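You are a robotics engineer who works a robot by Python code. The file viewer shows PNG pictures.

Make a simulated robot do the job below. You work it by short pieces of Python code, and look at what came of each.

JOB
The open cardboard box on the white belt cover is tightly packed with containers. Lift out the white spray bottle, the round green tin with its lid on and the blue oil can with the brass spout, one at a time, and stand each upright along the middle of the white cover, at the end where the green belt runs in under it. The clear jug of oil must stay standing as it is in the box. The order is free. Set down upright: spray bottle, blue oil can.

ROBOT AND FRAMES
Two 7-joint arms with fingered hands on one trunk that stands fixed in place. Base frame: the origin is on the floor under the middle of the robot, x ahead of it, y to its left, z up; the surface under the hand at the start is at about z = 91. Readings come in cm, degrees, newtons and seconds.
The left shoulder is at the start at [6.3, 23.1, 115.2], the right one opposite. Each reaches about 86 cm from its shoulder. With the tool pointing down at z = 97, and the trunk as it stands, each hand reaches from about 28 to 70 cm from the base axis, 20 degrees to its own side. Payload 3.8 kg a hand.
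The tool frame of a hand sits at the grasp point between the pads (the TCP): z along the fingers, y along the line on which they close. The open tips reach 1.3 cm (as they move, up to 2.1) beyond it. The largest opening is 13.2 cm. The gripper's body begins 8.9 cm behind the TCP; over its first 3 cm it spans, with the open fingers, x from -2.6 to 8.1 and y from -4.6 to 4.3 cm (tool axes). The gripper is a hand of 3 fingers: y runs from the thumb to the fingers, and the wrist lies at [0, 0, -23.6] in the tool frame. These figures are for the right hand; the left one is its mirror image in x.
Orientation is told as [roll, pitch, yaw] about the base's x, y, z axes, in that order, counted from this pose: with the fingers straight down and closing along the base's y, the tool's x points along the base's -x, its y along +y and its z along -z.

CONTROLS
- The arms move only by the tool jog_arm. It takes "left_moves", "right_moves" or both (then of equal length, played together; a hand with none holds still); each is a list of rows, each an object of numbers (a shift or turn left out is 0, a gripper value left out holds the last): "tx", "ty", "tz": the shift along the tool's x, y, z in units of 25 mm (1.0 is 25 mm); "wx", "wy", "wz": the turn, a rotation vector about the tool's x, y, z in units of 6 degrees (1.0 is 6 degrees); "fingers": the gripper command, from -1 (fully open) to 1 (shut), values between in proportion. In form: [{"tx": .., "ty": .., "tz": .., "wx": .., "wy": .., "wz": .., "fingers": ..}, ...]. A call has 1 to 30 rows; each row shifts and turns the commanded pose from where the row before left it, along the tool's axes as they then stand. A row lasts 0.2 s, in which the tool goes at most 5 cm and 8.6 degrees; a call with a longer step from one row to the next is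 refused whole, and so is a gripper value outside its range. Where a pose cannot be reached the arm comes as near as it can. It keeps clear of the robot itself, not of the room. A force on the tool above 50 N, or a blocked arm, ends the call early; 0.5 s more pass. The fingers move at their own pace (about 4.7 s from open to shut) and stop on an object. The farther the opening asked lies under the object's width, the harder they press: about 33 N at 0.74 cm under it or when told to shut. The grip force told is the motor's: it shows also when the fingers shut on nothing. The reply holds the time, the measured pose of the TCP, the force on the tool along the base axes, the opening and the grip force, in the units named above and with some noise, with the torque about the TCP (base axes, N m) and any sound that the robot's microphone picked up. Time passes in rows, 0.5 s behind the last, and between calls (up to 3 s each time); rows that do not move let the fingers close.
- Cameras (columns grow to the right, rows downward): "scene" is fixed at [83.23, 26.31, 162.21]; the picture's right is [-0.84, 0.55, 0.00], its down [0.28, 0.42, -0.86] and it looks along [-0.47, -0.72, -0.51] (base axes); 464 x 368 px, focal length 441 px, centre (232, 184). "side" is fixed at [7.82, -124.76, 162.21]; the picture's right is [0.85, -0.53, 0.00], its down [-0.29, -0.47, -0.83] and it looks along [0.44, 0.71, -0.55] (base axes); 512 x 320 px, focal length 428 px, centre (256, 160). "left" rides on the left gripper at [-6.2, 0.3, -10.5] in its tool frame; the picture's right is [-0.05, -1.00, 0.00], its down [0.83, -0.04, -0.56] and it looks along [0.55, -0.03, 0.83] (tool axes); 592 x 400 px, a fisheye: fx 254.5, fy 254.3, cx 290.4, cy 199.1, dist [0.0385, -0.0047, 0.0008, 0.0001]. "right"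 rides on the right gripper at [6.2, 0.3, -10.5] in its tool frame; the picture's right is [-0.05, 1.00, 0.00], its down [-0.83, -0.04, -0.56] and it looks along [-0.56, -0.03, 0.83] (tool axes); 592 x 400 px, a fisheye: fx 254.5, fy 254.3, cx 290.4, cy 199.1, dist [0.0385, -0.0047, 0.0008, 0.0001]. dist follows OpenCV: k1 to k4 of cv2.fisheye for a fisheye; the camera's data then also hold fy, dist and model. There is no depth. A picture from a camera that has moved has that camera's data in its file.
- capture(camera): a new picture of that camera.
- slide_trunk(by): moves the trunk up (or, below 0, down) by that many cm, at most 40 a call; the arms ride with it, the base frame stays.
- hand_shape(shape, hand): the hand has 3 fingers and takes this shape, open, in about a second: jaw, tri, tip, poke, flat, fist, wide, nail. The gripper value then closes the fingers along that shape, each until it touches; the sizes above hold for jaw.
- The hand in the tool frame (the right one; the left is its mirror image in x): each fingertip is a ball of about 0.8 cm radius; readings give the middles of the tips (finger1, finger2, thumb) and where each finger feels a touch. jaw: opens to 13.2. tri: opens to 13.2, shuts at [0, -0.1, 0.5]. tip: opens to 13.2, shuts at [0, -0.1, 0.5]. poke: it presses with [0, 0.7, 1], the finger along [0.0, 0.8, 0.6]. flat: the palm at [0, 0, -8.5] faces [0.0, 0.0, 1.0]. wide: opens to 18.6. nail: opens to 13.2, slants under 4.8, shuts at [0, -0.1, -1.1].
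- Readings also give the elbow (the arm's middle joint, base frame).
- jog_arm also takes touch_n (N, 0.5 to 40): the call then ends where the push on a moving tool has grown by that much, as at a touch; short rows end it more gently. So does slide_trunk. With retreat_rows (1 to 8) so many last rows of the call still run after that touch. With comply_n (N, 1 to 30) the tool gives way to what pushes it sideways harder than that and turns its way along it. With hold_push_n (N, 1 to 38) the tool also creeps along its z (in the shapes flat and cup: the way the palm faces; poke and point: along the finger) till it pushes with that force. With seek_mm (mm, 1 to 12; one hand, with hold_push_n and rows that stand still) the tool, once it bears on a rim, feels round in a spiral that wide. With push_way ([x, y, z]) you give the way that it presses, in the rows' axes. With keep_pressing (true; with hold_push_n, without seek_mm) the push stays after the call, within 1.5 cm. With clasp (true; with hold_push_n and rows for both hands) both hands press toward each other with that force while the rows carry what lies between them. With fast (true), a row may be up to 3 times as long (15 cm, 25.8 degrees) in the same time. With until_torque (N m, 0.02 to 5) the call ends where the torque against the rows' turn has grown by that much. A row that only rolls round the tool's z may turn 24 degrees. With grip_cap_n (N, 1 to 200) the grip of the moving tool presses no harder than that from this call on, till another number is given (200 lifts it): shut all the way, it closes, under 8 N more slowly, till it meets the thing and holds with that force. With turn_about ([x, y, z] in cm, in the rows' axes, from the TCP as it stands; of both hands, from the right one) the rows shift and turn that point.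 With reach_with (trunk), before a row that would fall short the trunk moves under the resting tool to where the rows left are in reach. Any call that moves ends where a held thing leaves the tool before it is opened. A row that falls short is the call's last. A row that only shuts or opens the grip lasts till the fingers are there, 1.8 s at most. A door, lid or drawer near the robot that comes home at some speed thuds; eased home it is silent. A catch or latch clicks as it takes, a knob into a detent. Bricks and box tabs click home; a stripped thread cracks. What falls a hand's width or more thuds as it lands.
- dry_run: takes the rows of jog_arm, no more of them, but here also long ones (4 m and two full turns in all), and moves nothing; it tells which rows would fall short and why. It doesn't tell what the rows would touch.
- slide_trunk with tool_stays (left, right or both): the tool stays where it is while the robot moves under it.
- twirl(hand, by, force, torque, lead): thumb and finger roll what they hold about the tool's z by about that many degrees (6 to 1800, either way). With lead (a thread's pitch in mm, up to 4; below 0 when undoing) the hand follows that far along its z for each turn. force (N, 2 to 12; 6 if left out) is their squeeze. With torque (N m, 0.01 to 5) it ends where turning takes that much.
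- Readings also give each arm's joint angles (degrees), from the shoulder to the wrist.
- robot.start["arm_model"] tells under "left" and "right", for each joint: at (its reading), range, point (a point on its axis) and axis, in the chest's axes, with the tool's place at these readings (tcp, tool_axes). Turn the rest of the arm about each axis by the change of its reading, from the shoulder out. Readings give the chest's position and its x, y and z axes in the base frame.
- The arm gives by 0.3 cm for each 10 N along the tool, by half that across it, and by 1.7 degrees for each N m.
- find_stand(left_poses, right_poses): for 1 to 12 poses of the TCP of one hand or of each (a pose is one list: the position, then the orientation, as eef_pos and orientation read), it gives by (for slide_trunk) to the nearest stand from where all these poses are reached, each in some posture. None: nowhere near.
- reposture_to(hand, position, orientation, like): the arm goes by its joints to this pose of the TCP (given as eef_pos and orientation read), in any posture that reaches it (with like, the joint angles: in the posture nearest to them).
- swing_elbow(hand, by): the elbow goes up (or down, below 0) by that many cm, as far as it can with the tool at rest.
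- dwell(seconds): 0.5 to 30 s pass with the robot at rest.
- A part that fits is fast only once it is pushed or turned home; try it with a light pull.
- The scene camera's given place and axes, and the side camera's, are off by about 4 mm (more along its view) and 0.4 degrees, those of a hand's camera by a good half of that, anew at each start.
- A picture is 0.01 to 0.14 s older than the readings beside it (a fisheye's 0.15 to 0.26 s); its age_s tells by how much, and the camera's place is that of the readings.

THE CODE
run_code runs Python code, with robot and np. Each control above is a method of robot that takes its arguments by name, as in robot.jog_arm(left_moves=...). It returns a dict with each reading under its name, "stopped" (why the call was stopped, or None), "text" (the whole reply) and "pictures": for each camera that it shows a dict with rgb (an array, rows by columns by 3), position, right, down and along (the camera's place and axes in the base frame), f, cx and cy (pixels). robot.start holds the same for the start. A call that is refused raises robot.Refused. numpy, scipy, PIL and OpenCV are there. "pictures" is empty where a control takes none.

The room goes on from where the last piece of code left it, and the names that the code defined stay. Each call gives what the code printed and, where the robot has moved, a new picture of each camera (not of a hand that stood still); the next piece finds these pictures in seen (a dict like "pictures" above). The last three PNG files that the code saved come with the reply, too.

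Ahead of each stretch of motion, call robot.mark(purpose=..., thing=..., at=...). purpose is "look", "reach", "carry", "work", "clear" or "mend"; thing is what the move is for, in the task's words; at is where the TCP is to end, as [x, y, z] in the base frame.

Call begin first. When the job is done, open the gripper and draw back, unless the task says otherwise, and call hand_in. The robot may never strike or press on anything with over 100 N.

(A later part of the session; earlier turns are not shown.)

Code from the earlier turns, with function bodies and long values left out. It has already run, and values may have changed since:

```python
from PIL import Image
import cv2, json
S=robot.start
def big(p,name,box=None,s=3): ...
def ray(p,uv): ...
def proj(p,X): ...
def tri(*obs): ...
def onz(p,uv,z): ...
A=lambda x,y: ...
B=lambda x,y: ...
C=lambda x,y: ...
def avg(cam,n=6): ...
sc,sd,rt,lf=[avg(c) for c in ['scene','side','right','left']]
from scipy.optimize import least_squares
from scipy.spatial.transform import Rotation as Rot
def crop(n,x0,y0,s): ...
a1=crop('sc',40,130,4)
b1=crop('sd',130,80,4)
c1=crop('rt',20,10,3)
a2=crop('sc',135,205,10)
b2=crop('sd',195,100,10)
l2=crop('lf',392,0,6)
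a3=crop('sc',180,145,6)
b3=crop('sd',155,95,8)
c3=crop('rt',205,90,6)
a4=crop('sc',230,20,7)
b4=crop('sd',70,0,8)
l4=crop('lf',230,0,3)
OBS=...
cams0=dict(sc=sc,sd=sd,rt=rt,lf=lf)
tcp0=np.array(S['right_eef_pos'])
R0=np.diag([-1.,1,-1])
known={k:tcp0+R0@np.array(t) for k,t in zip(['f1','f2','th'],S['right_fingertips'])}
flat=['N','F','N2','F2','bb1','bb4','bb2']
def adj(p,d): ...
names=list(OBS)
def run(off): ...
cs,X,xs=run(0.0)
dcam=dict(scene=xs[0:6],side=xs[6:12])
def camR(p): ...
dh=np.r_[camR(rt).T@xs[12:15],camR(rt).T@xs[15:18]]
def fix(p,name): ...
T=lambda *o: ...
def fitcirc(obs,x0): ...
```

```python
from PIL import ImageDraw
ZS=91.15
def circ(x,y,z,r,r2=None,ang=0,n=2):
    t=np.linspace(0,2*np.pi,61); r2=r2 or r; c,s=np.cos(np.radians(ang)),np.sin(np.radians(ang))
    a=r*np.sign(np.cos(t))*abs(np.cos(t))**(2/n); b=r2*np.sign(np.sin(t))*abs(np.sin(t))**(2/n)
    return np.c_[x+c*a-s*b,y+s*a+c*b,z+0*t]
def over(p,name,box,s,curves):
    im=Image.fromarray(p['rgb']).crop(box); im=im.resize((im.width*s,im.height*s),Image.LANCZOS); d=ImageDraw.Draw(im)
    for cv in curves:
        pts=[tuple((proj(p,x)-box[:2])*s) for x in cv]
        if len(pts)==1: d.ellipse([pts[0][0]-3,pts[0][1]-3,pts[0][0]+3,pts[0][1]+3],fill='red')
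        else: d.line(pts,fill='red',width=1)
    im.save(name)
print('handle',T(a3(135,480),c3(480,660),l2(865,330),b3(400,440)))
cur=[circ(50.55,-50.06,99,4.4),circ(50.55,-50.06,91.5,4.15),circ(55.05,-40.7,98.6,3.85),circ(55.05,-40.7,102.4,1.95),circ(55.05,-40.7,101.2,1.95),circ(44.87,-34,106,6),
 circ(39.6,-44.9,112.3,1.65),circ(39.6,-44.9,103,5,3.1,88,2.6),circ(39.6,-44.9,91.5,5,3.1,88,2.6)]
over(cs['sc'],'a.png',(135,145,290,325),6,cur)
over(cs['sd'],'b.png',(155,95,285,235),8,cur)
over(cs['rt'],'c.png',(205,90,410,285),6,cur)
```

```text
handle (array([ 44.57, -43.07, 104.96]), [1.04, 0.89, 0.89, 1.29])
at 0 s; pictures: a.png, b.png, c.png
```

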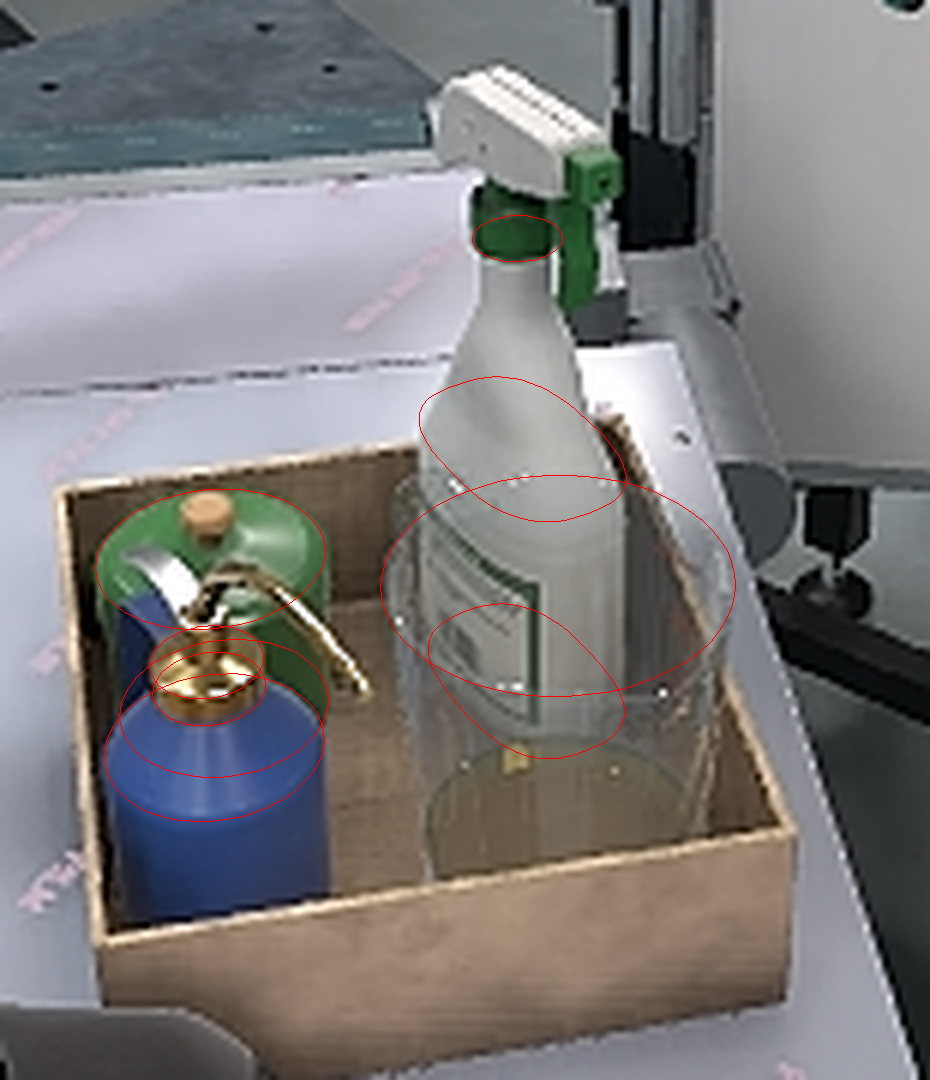

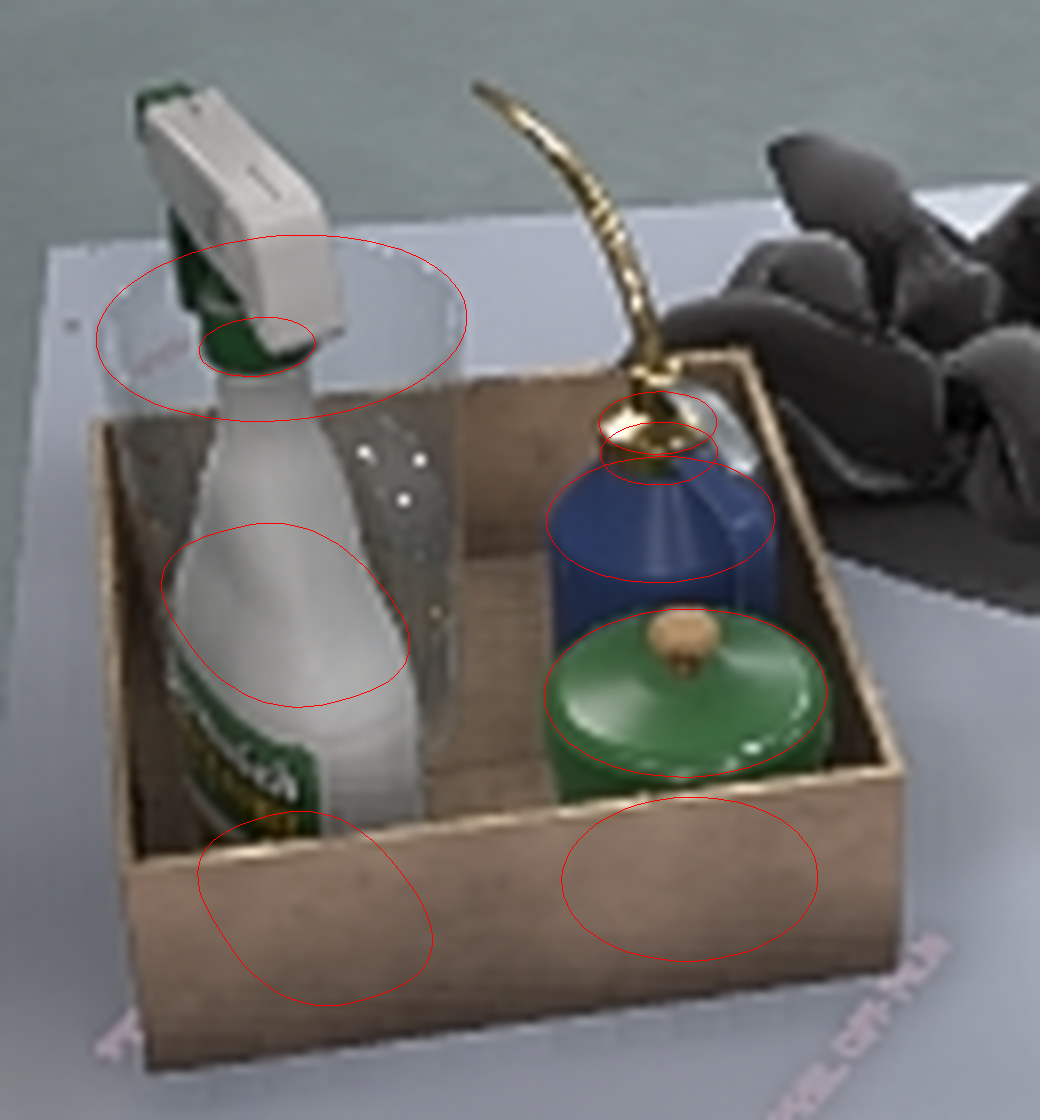

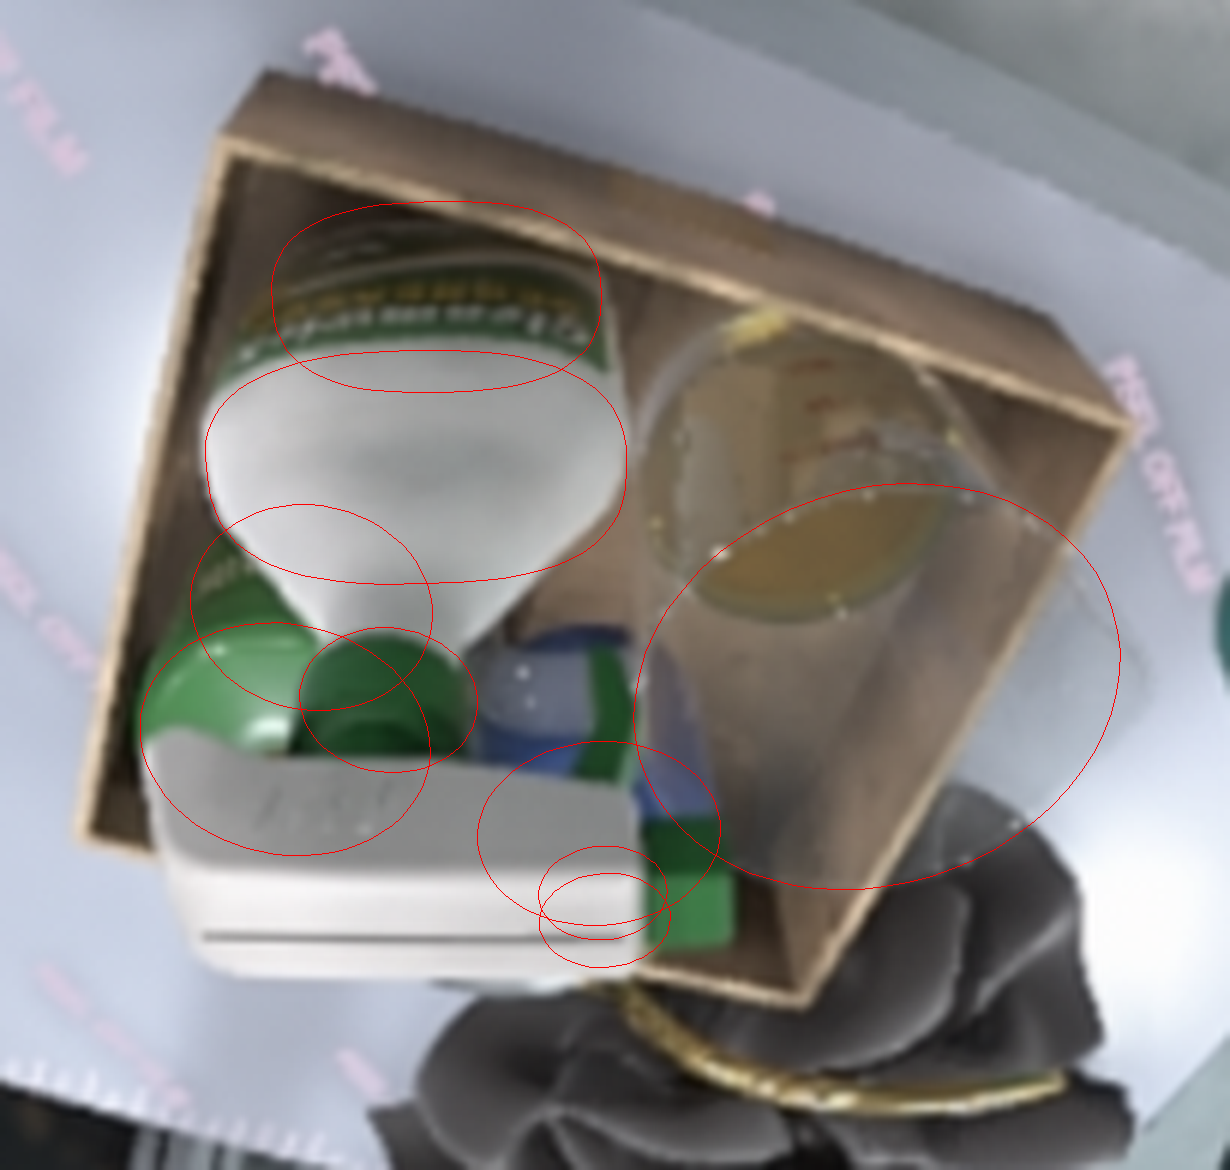

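```python
AM=S['arm_model']['right']; q0=np.array(AM['at']); lim=np.array(AM['range'])
last=S
def fk(q,st=None):
    st=st or last
    R=np.eye(3); t=np.zeros(3); pts=[]
    for i in range(7):
        p=np.array(AM['point'][i]); a=np.array(AM['axis'][i]); pts.append(R@p+t)
        Ri=Rot.from_rotvec(a/np.linalg.norm(a)*np.radians(q[i]-q0[i])).as_matrix()
        t=t+R@(p-Ri@p); R=R@Ri
    Cc=np.array(st['chest axes']).T; c=np.array(st['chest position'])
    return Cc@(R@np.array(AM['tcp'])+t)+c, Cc@R@np.array(AM['tool_axes']).T, np.array(pts)@Cc.T+c
print(fk(q0))
def Rz(a): return Rot.from_euler('z',a,degrees=True).as_matrix()
def ori(az,tilt,flip=False):
    R=Rz(az)@Rot.from_euler('y',-tilt,degrees=True).as_matrix()@R0
    return R@Rz(180) if flip else R
def rpy(R): return Rot.from_matrix(R@R0.T).as_euler('xyz',degrees=True)
def fromrpy(e): return Rot.from_euler('xyz',e,degrees=True).as_matrix()@R0
def ik(p,R,qi,st=None,w=.003):
    def f(q):
        a,b,_=fk(q,st); return np.r_[a-p,Rot.from_matrix(b@R.T).as_rotvec()*30,w*(q-qi)]
    s=least_squares(f,np.clip(qi,lim[:,0]+.1,lim[:,1]-.1),bounds=(lim[:,0],lim[:,1])); return s.x,np.linalg.norm(s.fun[:6])
N=X['N'][:2]; U=(X['F'][:2]-N); print(np.linalg.norm(U)); U/=np.linalg.norm(U); V=np.array([-U[1],U[0]])
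uv2=lambda u,v:N+u*U+v*V
touv=lambda p:np.array([(np.array(p[:2])-N)@U,(np.array(p[:2])-N)@V]).round(2)
for n in ['b1','b2','b3','b4','knob','s3','s4','s5','s6','N2','F2']: print(n,touv(X[n]))
print('black box',T(a4(160,380),b4(590,283)),'cam',T(a4(487,322),b4(118,355)))
print('thumb joints',T(a4(132,627),b4(583,800)),T(a4(157,550),b4(548,662)),T(a4(205,460),b4(478,465)))
print('f2 joints',T(a4(385,787),b4(445,605)),T(a4(368,667),b4(440,515)))
def test(name,p,R,qi=q0):
    q,e=ik(np.array(p,float),R,qi); pts=fk(q)[2]
    fs=robot.find_stand(right_poses=[list(map(float,np.r_[p,rpy(R)]))])
    print(name,np.round(p,1),q.round(0),round(e,2),'elbow',pts[3].round(0),fs.get('by'))
    return q
for fl in [False,True]:
    for t in [30,45,60]:
        q=test(f'b {fl} {t}',[39.6,-45,116.5],ori(-93,t,fl))
        q=test(f'  up',[39.6,-45,128],ori(-93,t,fl),q)
        for az in [-93,-60]: test(f'  place {az}',[*uv2(32,5.5),116.2],ori(az,t,fl),q)
```

```text
(array([ 29.592488, -42.056342, 124.551662]), array([[-9.9998435e-01,  5.4081000e-04,  6.3210000e-04],
       [ 6.2225000e-04,  9.9999993e-01, -1.7540000e-04],
       [-6.3214000e-04, -2.3204000e-04, -9.9998443e-01]]), array([[  4.263322, -17.2904  , 111.949   ],
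       [  5.964283, -23.980781, 112.057516],
       [  4.636495, -31.370637, 118.150925],
       [  4.082182, -47.9609  , 133.730487],
       [ 12.068626, -47.572822, 139.677223],
       [ 29.579568, -42.046924, 148.191564],
       [ 29.589132, -42.04679 , 142.689515]]))
52.04438413192272
b1 [ 5.63 17.37]
b2 [28.42 19.08]
b3 [26.73 43.96]
b4 [ 3.8  42.16]
knob [22.55 24.1 ]
s3 [49.56 -2.23]
s4 [ 6.47 -2.28]
s5 [ 49.45 -16.53]
s6 [  6.3  -16.28]
N2 [-0.16 70.04]
F2 [52.15 70.44]
black box (array([ 33.64, -42.42, 136.44]), [0.1, 0.1]) cam (array([ 22.49, -41.67, 136.44]), [0.15, 0.15])
thumb joints (array([ 29.6 , -49.12, 126.23]), [0.04, 0.04]) (array([ 29.73, -47.65, 129.24]), [0.01, 0.01]) (array([ 29.9 , -44.68, 133.07]), [0.28, 0.28])
f2 joints (array([ 30.64, -35.24, 126.16]), [0.05, 0.05]) (array([ 30.51, -36.57, 129.23]), [0.14, 0.14])
b False 30 [ 39.6 -45.  116.5] [ 14. 147.   3.  82. -55.  94. 172.] 10.22 elbow [ 12. -42. 138.] 0.0
  up [ 39.6 -45.  128. ] [  6. 147.  28.  64. -69. 115. 172.] 6.44 elbow [ 15. -41. 138.] 0.0
  place -93 [ 51.4 -70.9 116.2] [-52. 147.  72.  13. -97.  92. 149.] 1.92 elbow [ 27. -42. 125.] None
  place -60 [ 51.4 -70.9 116.2] [-28. 136.  32.  37. -65.  76. 125.] 0.01 elbow [ 20. -46. 129.] None
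b False 45 [ 39.6 -45.  116.5] [  9. 147.  12.  82. -69. 100. 172.] 13.63 elbow [ 14. -41. 138.] 0.0
  up [ 39.6 -45.  128. ] [  5. 147.  31.  72. -82. 115. 172.] 8.51 elbow [ 15. -40. 138.] 0.0
  place -93 [ 51.4 -70.9 116.2] [-39. 147.  31.  34. -80.  82. 164.] 0.01 elbow [ 25. -42. 128.] 0.0
  place -60 [ 51.4 -70.9 116.2] [ -7. 124.  25.  68. -96.  70. 148.] 0.0 elbow [ 14. -50. 128.] 0.0
b False 60 [ 39.6 -45.  116.5] [-14. 147.  42.  73. -94. 115. 172.] 16.39 elbow [ 20. -40. 135.] 0.0
  up [ 39.6 -45.  128. ] [  5. 147.  32.  80. -94. 115. 172.] 10.48 elbow [ 15. -40. 138.] 0.0
  place -93 [ 51.4 -70.9 116.2] [ -66.  136.   96.   52. -139.   97.  172.] 0.23 elbow [ 23. -47. 122.] 0.0
  place -60 [ 51.4 -70.9 116.2] [   1.  113.   25.   85. -125.   72.  162.] 0.0 elbow [ 12. -53. 124.] 0.0
b True 30 [ 39.6 -45.  116.5] [ 14. 142.  16. 100. -66.  99.  25.] 0.0 elbow [ 12. -43. 137.] 0.0
  up [ 39.6 -45.  128. ] [ 10. 147.  27.  78. -67. 114.  11.] 0.0 elbow [ 13. -41. 138.] 0.0
  place -93 [ 51.4 -70.9 116.2] [-52. 147.  71.  13. -96.  92. -31.] 1.91 elbow [ 27. -42. 125.] None
  place -60 [ 51.4 -70.9 116.2] [-28. 136.  31.  37. -65.  76. -55.] 0.01 elbow [ 20. -46. 129.] None
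b True 45 [ 39.6 -45.  116.5] [  9. 147.  20. 106. -75. 101.  33.] 0.0 elbow [ 14. -41. 138.] 0.0
  up [ 39.6 -45.  128. ] [ 10. 147.  30.  89. -78. 115.  17.] 0.65 elbow [ 13. -40. 138.] 0.0
  place -93 [ 51.4 -70.9 116.2] [-38. 147.  30.  34. -79.  81. -16.] 0.01 elbow [ 25. -42. 128.] 0.0
  place -60 [ 51.4 -70.9 116.2] [ -5. 125.  22.  68. -95.  68. -32.] 0.0 elbow [ 14. -50. 129.] 0.0
b True 60 [ 39.6 -45.  116.5] [ -2. 147.  29. 111. -86. 111.  41.] 0.0 elbow [ 17. -41. 137.] 0.0
  up [ 39.6 -45.  128. ] [ 10. 147.  28. 100. -88. 115.  22.] 2.29 elbow [ 13. -41. 138.] 0.0
  place -93 [ 51.4 -70.9 116.2] [-31. 145.  24.  55. -96.  79.   2.] 0.0 elbow [ 24. -43. 130.] 0.0
  place -60 [ 51.4 -70.9 116.2] [   8.  114.   17.   86. -124.   71.  -17.] 0.0 elbow [ 11. -53. 124.] 0.0
at 0 s; pictures: scene, side
```

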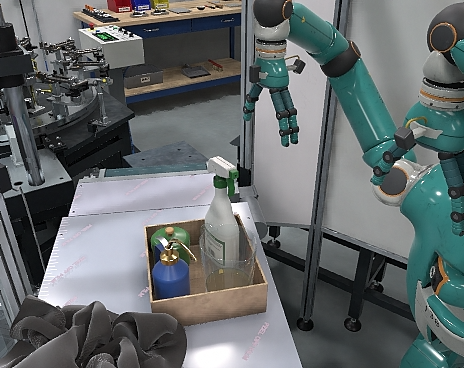

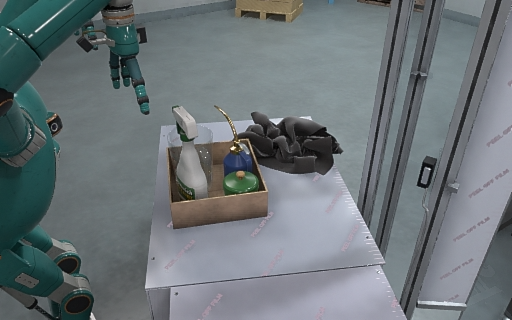

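```python
def onplane(o_,p0,n):
    o,d=ray(cs[o_[0]],o_[1]); n=np.array(n,float); return (o+d*((np.array(p0)-o)@n)/(d@n)).round(2)
for o in [c3(625,990),c3(660,1030),c3(720,1070),c3(800,1097),c3(900,1105),c3(1000,1093),c3(1066,1080)]: print('spout',onplane(o,[55.05,0,0],[1,0,0]))
for o in [b2(415,390),b2(395,320),b2(365,240),b2(320,170),b2(260,105)]: print('spout sd',onplane(o,[55.05,0,0],[1,0,0]))
print('handle corner',T(a2(228,397),b2(538,600)),'lever end',T(a2(232,322),b2(532,537)),'stem',T(a2(340,425),b2(418,412)))
n=[np.sin(np.radians(87.5)),-np.cos(np.radians(87.5)),0]
for o in [c3(203,440),c3(215,505),c3(270,580),c3(320,640),c3(628,440),c3(610,505),c3(530,590),c3(465,650),c3(295,705),c3(470,705)]: print('bottle',onplane(o,[39.6,-45,0],n))
for o in [c3(145,742),c3(190,730),c3(260,757),c3(430,762),c3(630,792),c3(640,870),c3(200,865),c3(165,850)]: print('head',onplane(o,[38.35,-45,0],n))
for o in [a4(137,330),a4(137,432),a4(205,325),a4(205,440),b4(600,218),b4(618,340),b4(50,330),b4(143,420),b4(100,290),b4(105,255),a4(530,312),a4(485,378),a4(185,200),a4(395,200),a4(172,60),a4(420,60),b4(255,130),b4(510,110)]:
    al=cs[o[0]]['along'].copy(); al[2]=0
    print(o[0],(R0.T@(onplane(o,tcp0,[0,1,0])-tcp0)).round(1),(R0.T@(onplane(o,tcp0,al)-tcp0)).round(1))
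```

```text
spout [ 55.05 -40.26 105.22]
spout [ 55.05 -39.38 106.81]
spout [ 55.05 -37.88 108.37]
spout [ 55.05 -35.86 109.48]
spout [ 55.05 -33.25 110.01]
spout [ 55.05 -30.48 109.89]
spout [ 55.05 -28.55 109.67]
spout sd [ 55.05 -40.41 104.97]
spout sd [ 55.05 -39.44 106.61]
spout sd [ 55.05 -37.94 108.3 ]
spout sd [ 55.05 -35.58 109.3 ]
spout sd [ 55.05 -32.27 109.79]
handle corner (array([ 55.23, -46.23, 101.57]), [0.03, 0.03]) lever end (array([ 55.02, -46.2 , 103.54]), [0.08, 0.08]) stem (array([ 54.99, -40.66, 104.45]), [0.01, 0.01])
bottle [ 39.37 -50.34 100.99]
bottle [ 39.41 -49.45 104.46]
bottle [ 39.48 -47.7  107.85]
bottle [ 39.54 -46.4  110.16]
bottle [ 39.83 -39.77 101.38]
bottle [ 39.8  -40.4  104.73]
bottle [ 39.72 -42.25 108.38]
bottle [ 39.66 -43.53 110.57]
bottle [ 39.53 -46.64 112.35]
bottle [ 39.67 -43.39 112.39]
head [ 38.19 -48.7  115.11]
head [ 38.22 -47.98 114.78]
head [ 38.28 -46.68 115.52]
head [ 38.4  -43.88 115.68]
head [ 38.54 -40.69 116.5 ]
head [ 38.54 -40.66 118.34]
head [ 38.25 -47.25 118.18]
head [ 38.23 -47.86 117.84]
sc [ -5.    0.  -13.5] [ -3.4  -2.2 -12.7]
sc [ -4.9   0.  -10.7] [-3.4 -2.2 -9.8]
sc [ -2.7   0.  -13.3] [ -1.8  -1.2 -12.9]
sc [ -2.6   0.  -10. ] [-1.7 -1.1 -9.6]
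sd [ -4.7   0.  -13.2] [ -3.9  -2.5 -13.9]
sd [ -4.7   0.  -10.2] [ -3.9  -2.5 -11. ]
sd [  8.4   0.  -12.7] [  7.7   4.8 -11.2]
sd [  6.9   0.  -10.3] [ 6.2  3.9 -9. ]
sd [  7.2   0.  -13.4] [  6.5   4.1 -12.2]
sd [  6.9   0.  -14.2] [  6.2   3.9 -13. ]
sc [  9.3   0.  -11.8] [  5.8   3.8 -13.2]
sc [  7.7   0.  -10.1] [  4.9   3.2 -11.3]
sc [ -3.5   0.  -16.8] [ -2.3  -1.5 -16.3]
sc [  3.9   0.  -15.8] [  2.5   1.6 -16.3]
sc [ -4.    0.  -20.5] [ -2.7  -1.8 -20. ]
sc [  4.4   0.  -19.5] [  2.9   1.9 -20. ]
sd [  3.    0.  -16.4] [  2.7   1.7 -16. ]
sd [ -2.9   0.  -16. ] [ -2.4  -1.5 -16.4]
at 0 s; pictures: none, as the robot has not moved
```

```python
from scipy.spatial import cKDTree
def seg(a,b,r,st=.4):
    a,b=np.array(a,float),np.array(b,float); n=max(2,int(np.linalg.norm(b-a)/st)+1)
    return np.c_[np.linspace(a,b,n),np.full(n,r)]
def boxp(lo,hi,st=.5):
    g=np.stack(np.meshgrid(*[np.linspace(l,h,max(2,int((h-l)/st)+1)) for l,h in zip(lo,hi)]),-1).reshape(-1,3)
    return g[(np.isclose(g,lo)|np.isclose(g,hi)).any(1)]
def rev(prof,n=2):
    prof=np.array(prof,float); out=[]
    for a,b in zip(prof[:-1],prof[1:]):
        for p in np.linspace(a,b,max(2,int(np.linalg.norm(b-a)/.45)+1)): out.append(circ(0,0,p[0],p[1],p[-1],0,n))
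    return np.vstack(out)
def hand(op):
    y=op/2+.8; zt=np.interp(y,[.8,2.5,4.1,5.8,7.45],[.5,1.1,1.3,1.05,.45])
    pip=(np.interp(y,[.8,7.45],[3.9,5.55]),np.interp(y,[.8,7.45],[-3.8,-4.65])); dip=(y+np.interp(y,[.8,7.45],[1.4,-.5]),zt-2)
    o=[]
    for x,s in [(1.2,1),(-1.2,1),(0,-1)]:
        o+=[seg([x,s*2.6,-8.5],[x,s*pip[0],pip[1]],1.05),seg([x,s*pip[0],pip[1]],[x,s*dip[0],dip[1]],.95),seg([x,s*dip[0],dip[1]],[x,s*y,zt],.83)]
    b=boxp([-1.8,-3.6,-13.8],[1.8,3.6,-9.5],1); o.append(np.c_[b,np.ones(len(b))])
    for lo,hi in [([2.8,-1.5,-14],[8.3,1.8,-10.2]),([-4.9,-1.5,-13.5],[-2.8,1.5,-10.2])]:
        b=boxp(lo,hi,1); o.append(np.c_[b,np.zeros(len(b))])
    o+=[seg([0,0,-14],[0,0,-18],3.2,1),seg([0,0,-21],[0,0,-24],4.6,1)]
    return np.vstack(o)
ZB=91.5
OB={'bottle':np.vstack([rev([(0,5.25,3.1),(10,5.25,3.1),(13,4.55,2.8),(16.6,2.75,2),(18.9,1.45,1.45),(20.7,1.45,1.45),(20.8,1.65,1.65),(24,1.65,1.65)],2.5),boxp([-3.8,-1.25,23.5],[5.8,1.25,26.9]),boxp([3.4,-.6,19.8],[4.4,.6,24])]),
 'tin':rev([(0,4.2),(6.5,4.2),(6.5,4.42),(7.7,4.42),(8.6,.8),(10.2,.9)]),
 'can':np.vstack([rev([(0,3.87),(7.1,3.87),(9.7,1.7),(9.7,1.95),(10.9,1.95),(11.6,.7),(13.2,.8)]),boxp([-5.7,-.7,2],[-3.8,.7,10.1]),boxp([-5.7,-.65,11.8],[-.7,.65,12.8])]+
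   [seg([a[0],dy,a[1]-ZB+dz],[b[0],dy,b[1]-ZB+dz],0)[:,:3] for sp in [[(0,104.4),(1.3,106.7),(2.8,108.3),(4.9,109.4),(7.5,110),(12.1,109.7)]] for a,b in zip(sp[:-1],sp[1:]) for dy,dz in [(.3,0),(-.3,0),(0,.35),(0,-.35)]]),
 'jug':np.vstack([rev([(0,4.6),(14.5,5.95)]),boxp([5,-.9,4],[9.8,.9,14])])}
def put(n,xy,yaw,z=ZS): return OB[n]@Rz(yaw).T+np.r_[xy,z]
bc=[X[k] for k in ['b1','b2','b3','b4','b1']]
BOX=np.vstack([seg(np.r_[a[:2]+o,z],np.r_[b[:2]+o,z],0,.3)[:,:3] for a,b in zip(bc[:-1],bc[1:]) for z in np.arange(91.2,99.2,.495) for o in [s*.2*np.array([-(b-a)[1],(b-a)[0]])/np.linalg.norm(b-a) for s in(1,-1)]])
def clear(p,R,op,tree,ups=(0,)):
    h=hand(op); P=h[:,:3]@R.T+p
    return round(min((tree.query(P+[0,0,u])[0]-h[:,3]).min() for u in ups),2)
def gap(a,b): return round(cKDTree(a[:,:2]).query(b[:,:2])[0].min(),2)
pB,pT,pC,pJ=np.array([39.6,-45.0]),np.array([50.55,-50.06]),np.array([55.03,-40.7]),np.array([44.87,-34.0])
JUG=put('jug',pJ,-92,ZB)
canI=put('can',pC,90,ZB); tr=cKDTree(canI[(canI[:,2]>103.2)|(canI[:,1]<-44.5)]); tj=cKDTree(JUG)
for az in [-90,-75,-60,-45,-30]:
    print(az,[(t,clear(np.r_[pC,101.7]-ori(az,t,True)[:,2]*1.1,ori(az,t,True),3.9,tr),clear(np.r_[pC,101.7]-ori(az,t,True)[:,2]*1.1,ori(az,t,True),6,tj)) for t in [0,8,12,16,20]])
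qq=np.array([-5,110,22,50,-75,68,-32.])
for u,v in [(21,5),(21,13),(26,13),(30.5,12.5)]:
    for z in [98,102.5]:
        print(u,v,z,[(az,t,round(ik(np.r_[uv2(u,v),z],ori(az,t,True),qq)[0][3])) for az,t in [(-60,0),(-45,8),(-75,8),(-45,12),(-75,12)]])
```

```text
-90 [(0, np.float64(1.75), np.float64(0.95)), (8, np.float64(1.68), np.float64(0.53)), (12, np.float64(1.22), np.float64(0.23)), (16, np.float64(0.74), np.float64(-0.02)), (20, np.float64(0.29), np.float64(-0.24))]
-75 [(0, np.float64(1.37), np.float64(1.75)), (8, np.float64(1.33), np.float64(1.1)), (12, np.float64(1.11), np.float64(0.76)), (16, np.float64(0.63), np.float64(0.45)), (20, np.float64(0.13), np.float64(0.11))]
-60 [(0, np.float64(0.8), np.float64(2.83)), (8, np.float64(0.81), np.float64(2.09)), (12, np.float64(0.82), np.float64(1.72)), (16, np.float64(0.5), np.float64(1.36)), (20, np.float64(0.03), np.float64(1.0))]
-45 [(0, np.float64(0.08), np.float64(4.03)), (8, np.float64(0.15), np.float64(3.3)), (12, np.float64(0.02), np.float64(2.91)), (16, np.float64(-0.41), np.float64(2.49)), (20, np.float64(-0.79), np.float64(2.05))]
-30 [(0, np.float64(-0.78), np.float64(5.25)), (8, np.float64(-0.57), np.float64(4.5)), (12, np.float64(-0.77), np.float64(4.08)), (16, np.float64(-0.97), np.float64(3.64)), (20, np.float64(-0.71), np.float64(3.19))]
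21 5 98 [(-60, 0, 55), (-45, 8, 70), (-75, 8, 69), (-45, 12, 76), (-75, 12, 74)]
21 5 102.5 [(-60, 0, 51), (-45, 8, 67), (-75, 8, 65), (-45, 12, 73), (-75, 12, 71)]
21 13 98 [(-60, 0, 67), (-45, 8, 80), (-75, 8, 78), (-45, 12, 85), (-75, 12, 82)]
21 13 102.5 [(-60, 0, 64), (-45, 8, 77), (-75, 8, 75), (-45, 12, 82), (-75, 12, 79)]
26 13 98 [(-60, 0, 42), (-45, 8, 60), (-75, 8, 57), (-45, 12, 68), (-75, 12, 63)]
26 13 102.5 [(-60, 0, 36), (-45, 8, 57), (-75, 8, 54), (-45, 12, 64), (-75, 12, 60)]
30.5 12.5 98 [(-60, 0, 16), (-45, 8, 32), (-75, 8, 23), (-45, 12, 45), (-75, 12, 38)]
30.5 12.5 102.5 [(-60, 0, 12), (-45, 8, 22), (-75, 8, 14), (-45, 12, 40), (-75, 12, 31)]
at 0 s; pictures: none, as the robot has not moved
```

```python
from scipy.spatial.transform import Slerp
from scipy.ndimage import uniform_filter1d
gB,gT,gC=uv2(31.7,5.5),uv2(20.3,5.5),uv2(26,13.5)
Bf=put('bottle',gB,155); Tf=put('tin',gT,0); Cf=put('can',gC,150)
print(gB,gT,gC,'gaps',gap(Bf,Tf),gap(Bf,Cf),gap(Tf,Cf),gap(Cf[Cf[:,2]<101],BOX))
tb=cKDTree(Bf)
print('tin hand',[(a,clear(np.r_[gT,97.5],ori(a,0),10.5,tb,(0,2,4)),clear(np.r_[gT,97.5],ori(a,0),10.5,tb,(6,8,10,12))) for a in [25,10,0,-10,-25]])
print('can hand',[(a,t,clear(np.r_[gC,102.4],ori(a,t,True),7,tb,(0,3,6,9,12))) for a in [-25,-10,5] for t in [0,8]])
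def pose(): return np.array(last['right_eef_pos'],float),fromrpy(last['right_orientation'])
fv=lambda op:float(np.clip(1-2*op/13.2,-1,1))
def plan(wps,v=2.5,w=6.,rnd=1.5,start=None,ramp=3):
    wps=[start or pose()]+[(np.array(p,float),R) for p,R in wps]
    L=[max(np.linalg.norm(b[0]-a[0])/v,np.degrees(Rot.from_matrix(b[1]@a[1].T).magnitude())/w,1e-3) for a,b in zip(wps[:-1],wps[1:])]
    s=np.r_[0,np.cumsum(L)]; ss=np.linspace(0,s[-1],801)
    Pp=np.array([np.interp(ss,s,[p[i] for p,_ in wps]) for i in range(3)]).T
    Q=Slerp(s,Rot.from_matrix([R for _,R in wps]))(ss).as_quat()
    for i in range(1,len(Q)):
        if Q[i]@Q[i-1]<0: Q[i]*=-1
    Y=np.c_[Pp,Q]; k=min(int(rnd/s[-1]*800),399)
    if k>0:
        Z=np.vstack([2*Y[0]-Y[k:0:-1],Y,2*Y[-1]-Y[-2:-k-2:-1]]); Y=uniform_filter1d(Z,2*k+1,axis=0)[k:-k]
    n=1
    while True:
        sp=np.minimum(1,np.minimum(np.arange(n)+.6,n-np.arange(n)-.4)/ramp)
        if sp.sum()>=s[-1]: break
        n+=1
    t=np.r_[0,np.cumsum(sp)]/sp.sum()*s[-1]
    Y=np.array([np.interp(t,ss,Y[:,i]) for i in range(7)]).T
    return [(y[:3],Rot.from_quat(y[3:]).as_matrix()) for y in Y]
def rows(path,op=None):
    out=[]
    for (p,R),(p2,R2) in zip(path[:-1],path[1:]):
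        t=R.T@(p2-p)/2.5; w=np.degrees(Rot.from_matrix(R.T@R2).as_rotvec())/6
        r=dict(zip(['tx','ty','tz','wx','wy','wz'],[round(float(x),4) for x in np.r_[t,w]]))
        if op is not None: r['fingers']=fv(op)
        out.append(r)
    return out
def go(rs,**k):
    global last
    last=robot.jog_arm(right_moves=rs,**k)
    print('\n'.join(l for l in last['text'].split('\n') if not l.startswith('left_') and not l.startswith('chest axes')),'\nstopped:',last['stopped'])
RB=ori(-92.5,35,True); GB=np.r_[39.61,-44.9,116.95]-RB[:,2]*0.9
pa=plan([(GB-RB[:,2]*7+[0,0,.5],RB),(GB,RB)],v=2,w=7.5)
env=cKDTree(np.vstack([put('bottle',pB,87.5,ZB),JUG,canI]))
print(len(pa),[clear(p,R,max(6.5,13.2-.55*i),env) for i,(p,R) in enumerate(pa)])
RB2=ori(-25,35,True); off=Rz(67.5)@(GB-np.r_[pB,0]); PB=np.r_[gB,0]+off
ex=rows([(GB,RB),(GB+[0,0,5],RB),(GB+[0,0,10],RB),(GB+[0,-7,10],RB),(PB+[0,0,8],RB2),(PB-[0,0,.5],RB2)])
print(robot.dry_run(right_moves=rows(pa,6.5)+ex)['text'])
```

```text
[ 51.15303166 -70.75805895] [ 40.77808222 -66.03360934] [ 49.28096018 -61.11516787] gaps 1.2 1.96 1.53 1.32
tin hand [(25, np.float64(0.7), np.float64(0.7)), (10, np.float64(0.79), np.float64(0.77)), (0, np.float64(0.59), np.float64(0.55)), (-10, np.float64(0.53), np.float64(0.49)), (-25, np.float64(0.75), np.float64(0.72))]
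can hand [(-25, 0, np.float64(0.45)), (-25, 8, np.float64(0.52)), (-10, 0, np.float64(0.35)), (-10, 8, np.float64(0.36)), (5, 0, np.float64(0.41)), (5, 8, np.float64(0.37))]
20 [np.float64(9.52), np.float64(9.2), np.float64(8.5), np.float64(7.5), np.float64(6.52), np.float64(5.71), np.float64(5.1), np.float64(4.75), np.float64(4.58), np.float64(4.45), np.float64(4.29), np.float64(4.13), np.float64(4.06), np.float64(4.09), np.float64(3.43), np.float64(2.53), np.float64(1.98), np.float64(1.97), np.float64(1.78), np.float64(1.66)]
right hand would fall short: row 23 (row 23: the arm is stretched; short by 0.4 cm and 1.0 degrees; another posture of the arm reaches the last pose; with reach_with the robot looks for a place from which the rows are in reach)
right fingertips at the last pose, as now bent (base frame): [[48.6, -77.8, 117.5], [46.8, -77.0, 116.1], [54.0, -63.9, 116.9]]
at 0 s; pictures: scene, side
```

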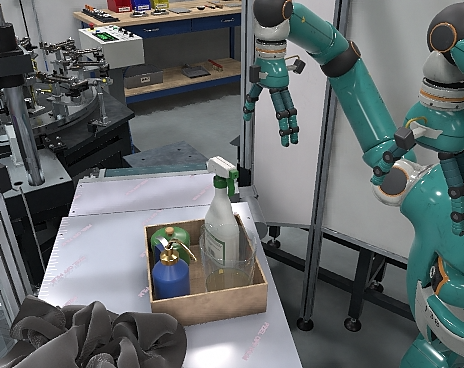

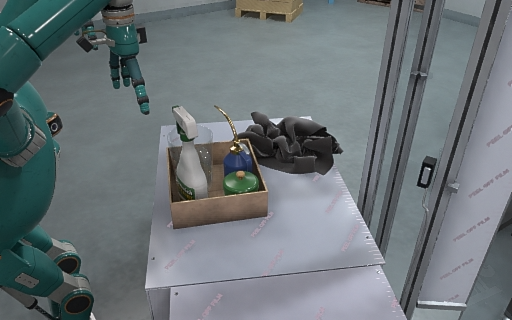

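```python
gB,gT,gC=uv2(32.3,5.2),uv2(19.7,5.2),uv2(25.2,13.6)
for azb in [-15,-25,-35]:
    Bf=put('bottle',gB,azb+180); Tf=put('tin',gT,0); Cf=put('can',gC,150); tb=cKDTree(Bf)
    print(azb,'gaps',gap(Bf,Tf),gap(Bf,Cf),gap(Tf,Cf),gap(Cf[Cf[:,2]<101],BOX))
    print(' tin hand',[(a,float(clear(np.r_[gT,97.5],ori(a,0),10.5,tb,(0,2,4,6,8,10,12)))) for a in [25,10,0,-10]])
    print(' can hand',[(a,float(clear(np.r_[gC,102.4],ori(a,5,True),5.8,tb,(0,3,6,9,12))),float(gap(Bf,put('can',gC,a+160)))) for a in [-40,-25,-10,5]])
RB=ori(-92.5,38,True); GB=np.r_[39.61,-44.9,116.95]-RB[:,2]*0.9
pa=plan([(GB-RB[:,2]*7+[0,0,.5],RB),(GB,RB)],v=2,w=7.5)
RB2=ori(-25,38,True); off=Rz(67.5)@(GB-np.r_[pB,0]); PB=np.r_[gB,0]+off
ex=rows([(GB,RB),(GB+[0,0,5],RB),(GB+[0,0,10],RB),(GB+[0,-7,10],RB),(np.r_[uv2(21,11.5),GB[2]+9.5],ori(-55,38,True)),(PB+[0,0,3],RB2),(PB-[0,0,.8],RB2)])
print(robot.dry_run(right_moves=rows(pa,6.5)+ex)['text'])
```

```text
-15 gaps 2.27 3.31 1.76 1.16
 tin hand [(25, 1.94), (10, 2.09), (0, 1.64), (-10, 1.64)]
 can hand [(-40, 2.76, 1.95), (-25, 2.32, 2.92), (-10, 2.07, 3.31), (5, 2.27, 3.31)]
-25 gaps 2.39 2.92 1.76 1.16
 tin hand [(25, 1.89), (10, 1.94), (0, 1.73), (-10, 1.68)]
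 can hand [(-40, 1.94, 1.65), (-25, 1.48, 2.74), (-10, 1.72, 2.92), (5, 1.3, 2.92)]
-35 gaps 2.26 2.46 1.76 1.16
 tin hand [(25, 1.88), (10, 2.07), (0, 1.72), (-10, 1.55)]
 can hand [(-40, 1.44, 1.32), (-25, 0.66, 2.44), (-10, 0.83, 2.46), (5, 0.47, 2.46)]
every row is in reach
right fingertips at the last pose, as now bent (base frame): [[49.0, -78.3, 117.3], [47.3, -77.5, 115.8], [54.4, -64.3, 116.6]]
at 0 s; pictures: scene, side
```

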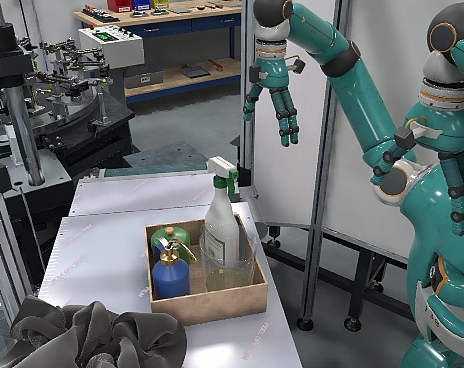

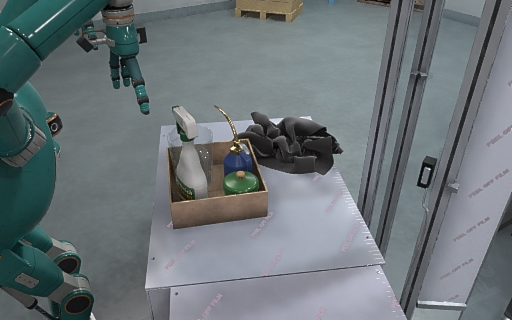

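```python
robot.mark(purpose='reach',thing='white spray bottle',at=GB.tolist())
go(rows(pa,6.0))
```

```text
t: 4.5
right_eef_pos: [39.68, -44.42, 117.66]
right_orientation: [0.0, 37.7, 87.3]
right_wrist_force: [-0.4, -0.1, -0.1]
right_ft_torque: [0.01, -0.02, -0.02]
right_opening: 6.02
right_grasp_force: 0.2
right_shape: jaw
right_fingertips: [[1.24, 3.81, 0.51], [-1.24, 3.74, 0.45], [0.12, -4.05, 0.39]]
right_joint angles: [5.3, 139.0, 31.1, 101.5, -75.0, 108.5, 30.4]
right_elbow: [14.08, -44.39, 135.45]
right joints allow a turn about the tool's z of: [140.0, -200.0]
trunk travel left (down, up): [-42.4, 5.8]
chest position: [2.34, -0.1, 112.67] 
stopped: None
at 4 s; pictures: scene, right, side
```

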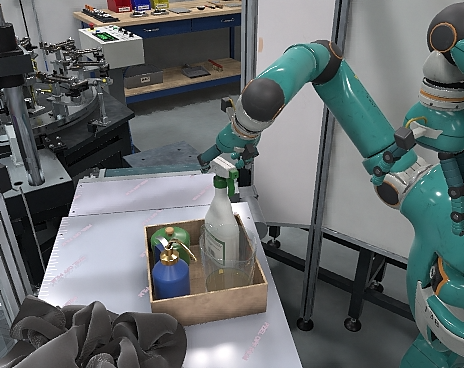

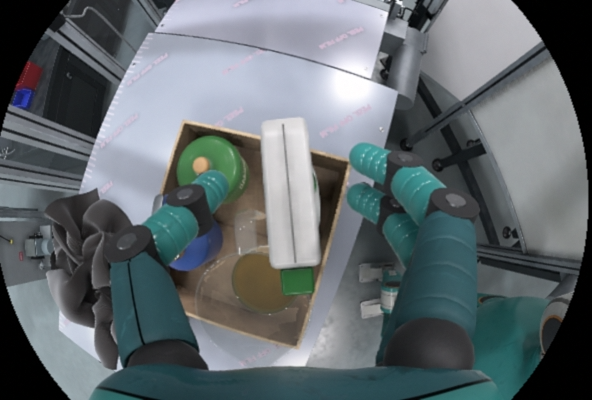

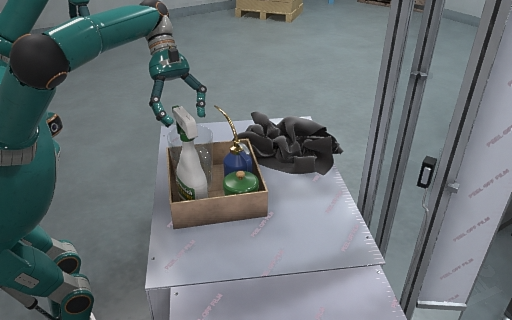

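```python
def look(n=4,which=('scene','side','right')):
    for c,k in [('scene','sc'),('side','sd'),('right','rt')]:
        if c in which: cs[k]=fix(avg(c,n),c)
cs_start=dict(cs); look(); cs1=dict(cs)
p,R=pose()
cur=[circ(*pT,99,4.42),circ(*pC,98.6,3.85),circ(*pJ,106,5.95),np.array(bc),np.array([[39.52,-47.26,118.3],[39.77,-40.93,118.35]])]+[[p+R@np.array(t)] for t in last['right_fingertips']]
over(cs['rt'],'a.png',(100,90,490,380),4,cur)
over(cs['sd'],'b.png',(135,60,225,150),10,cur[-4:])
```

```text
at 4 s; pictures: a.png, b.png
```

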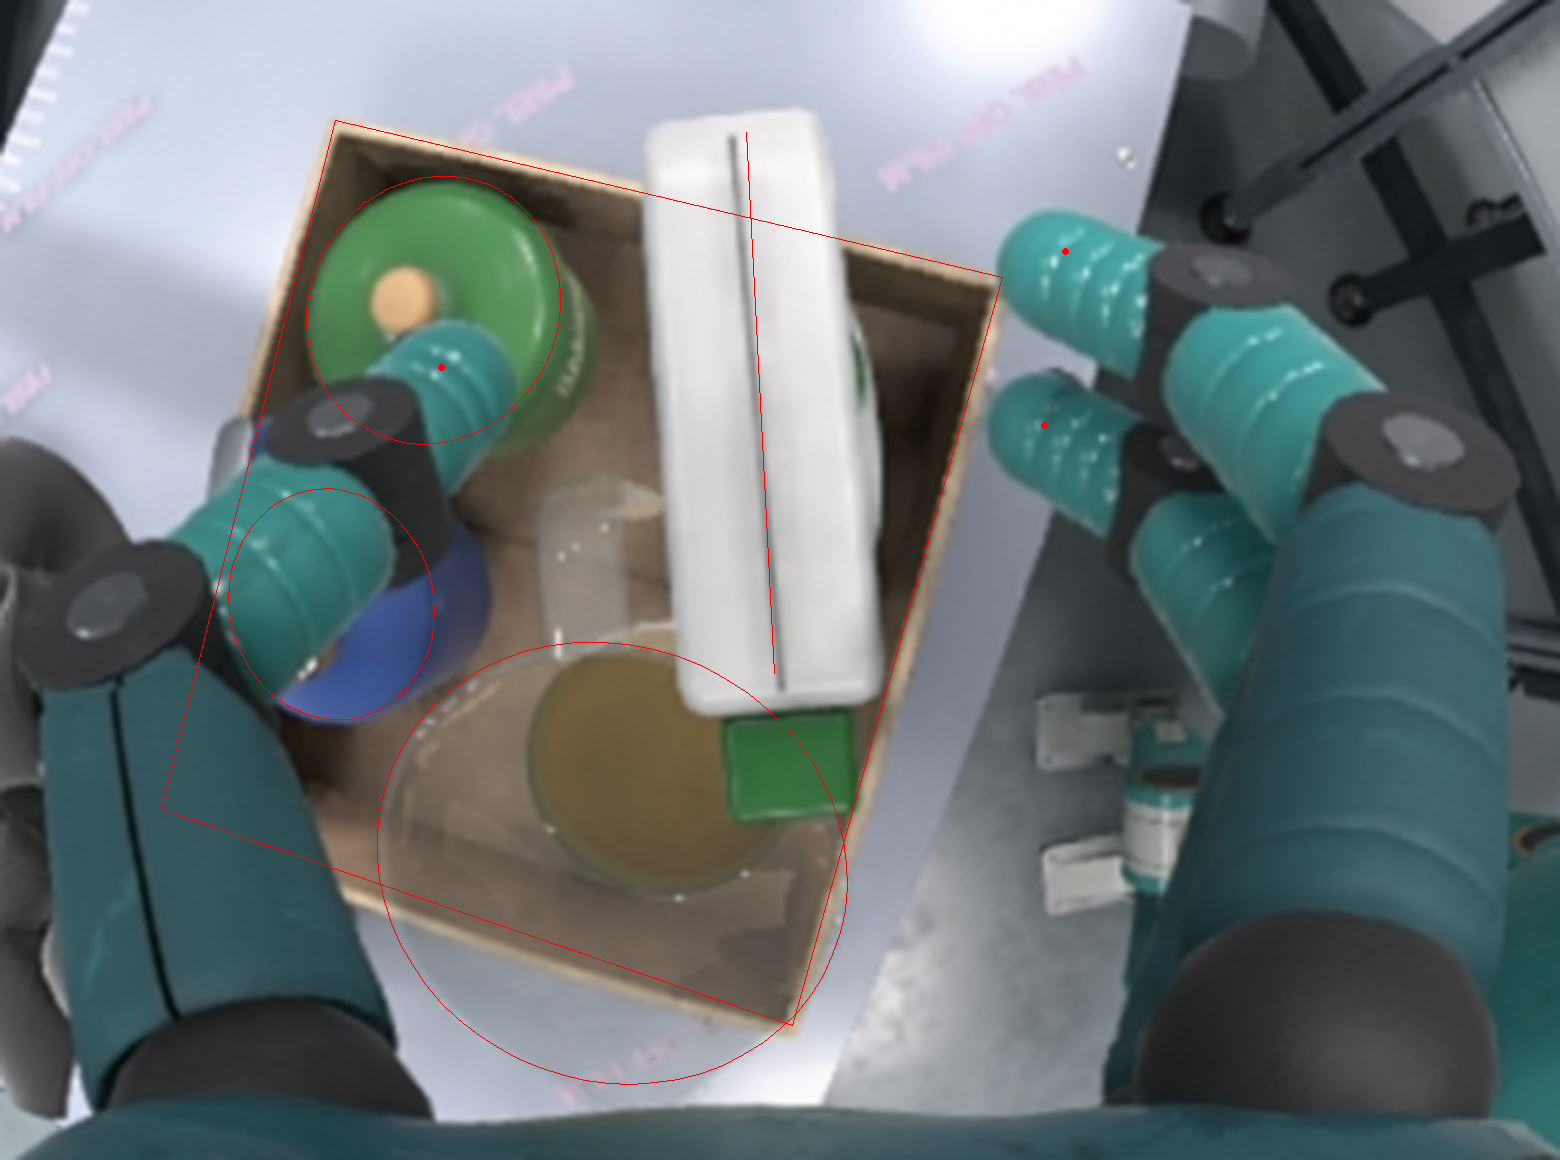

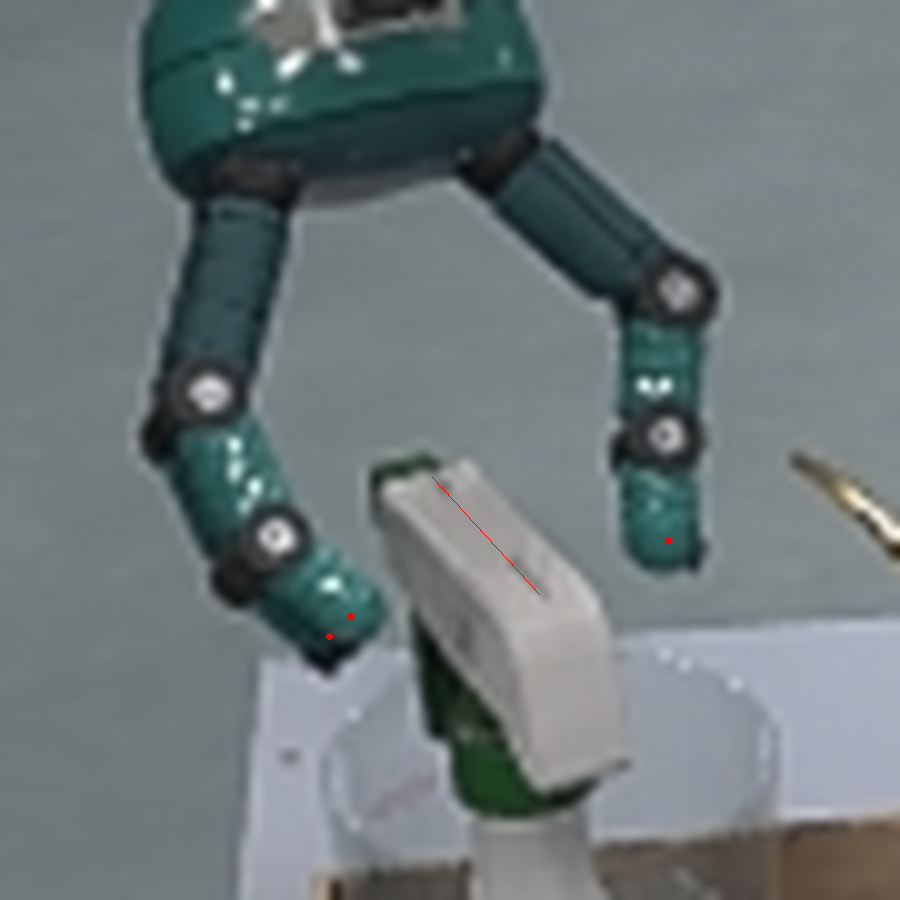

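```python
def joint(uv,xf):
    p,R=pose(); return (R.T@(onplane(uv,p+R[:,0]*xf,R[:,0])-p)).round(2)
c5=crop('rt',100,90,4); b5=crop('sd',135,60,10)
for a,b in [(c5(340,412),b5(668,435)),(c5(106,603),b5(680,290)),(c5(1222,270),b5(277,537)),(c5(1423,440),b5(209,392))]:
    x=T(a,b); print((R.T@(x[0]-p)).round(2),x[1])
robot.mark(purpose='reach',thing='white spray bottle',at=(p+R[:,2]*.5).tolist())
go([dict(tz=.2,ty=.03,fingers=1),dict(fingers=1),dict(fingers=1)])
```

```text
[ 0.88 -4.49 -1.81] [0.04, 0.04]
[ 0.95 -5.76 -4.94] [0.05, 0.05]
[ 1.88  4.99 -1.42] [0.02, 0.02]
[ 1.95  5.47 -4.76] [0.04, 0.04]
t: 5.6
right_eef_pos: [39.67, -44.6, 117.32]
right_orientation: [0.0, 37.7, 87.3]
right_wrist_force: [0.4, -0.5, 0.2]
right_mean force: [0.02, 0.0, -0.41]
right_ft_torque: [0.03, 0.01, 0.04]
right_opening: 3.49
right_grasp_force: 0.0
right_shape: jaw
right_fingertips: [[1.19, 2.59, 0.56], [-1.19, 2.63, 0.56], [-0.12, -2.71, 0.33]]
right_joint angles: [5.5, 138.4, 30.7, 102.2, -75.5, 108.3, 30.6]
right_elbow: [13.77, -44.61, 135.24]
right joints allow a turn about the tool's z of: [140.0, -200.0]
trunk travel left (down, up): [-42.4, 5.8]
chest position: [2.34, -0.11, 112.66] 
stopped: None
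at 6 s; pictures: scene, right, side
```

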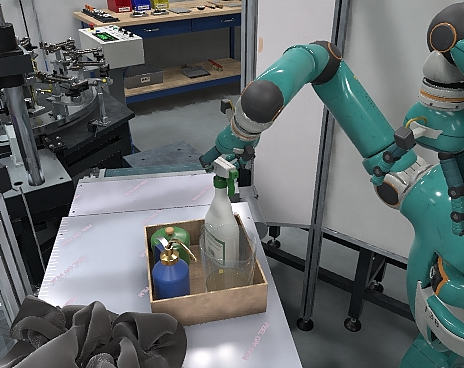

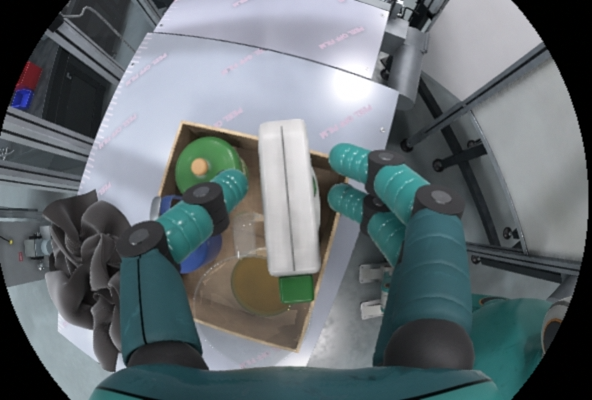

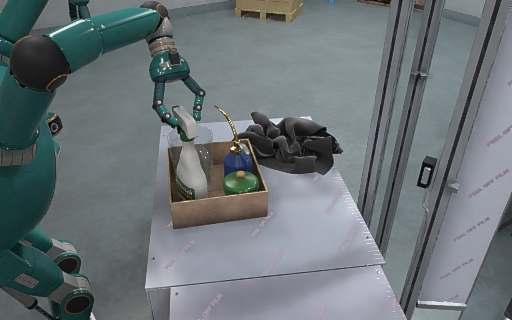

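```python
go([dict(fingers=1)])
```

```text
t: 6.7
right_eef_pos: [39.66, -44.63, 117.27]
right_orientation: [0.0, 37.7, 87.4]
right_wrist_force: [-0.8, -0.3, -0.4]
right_mean force: [-0.5, 0.01, 0.06]
right_ft_torque: [0.0, 0.06, 0.01]
right_opening: 1.9
right_grasp_force: 32.7
right_shape: jaw
right_fingertips: [[1.19, 1.56, 0.5], [-1.21, 1.71, 0.56], [-0.04, -1.82, 0.33]]
right_touch: [[1.07, 1.08, 0.57], [-1.19, 1.16, 0.45], [-0.06, -1.3, 0.41]]
right_joint angles: [5.4, 138.3, 30.6, 102.2, -75.5, 108.2, 30.6]
right_elbow: [13.95, -44.41, 135.12]
right joints allow a turn about the tool's z of: [140.0, -200.0]
trunk travel left (down, up): [-42.4, 5.8]
chest position: [2.34, -0.12, 112.66] 
stopped: None
at 7 s; pictures: scene, right, side
```

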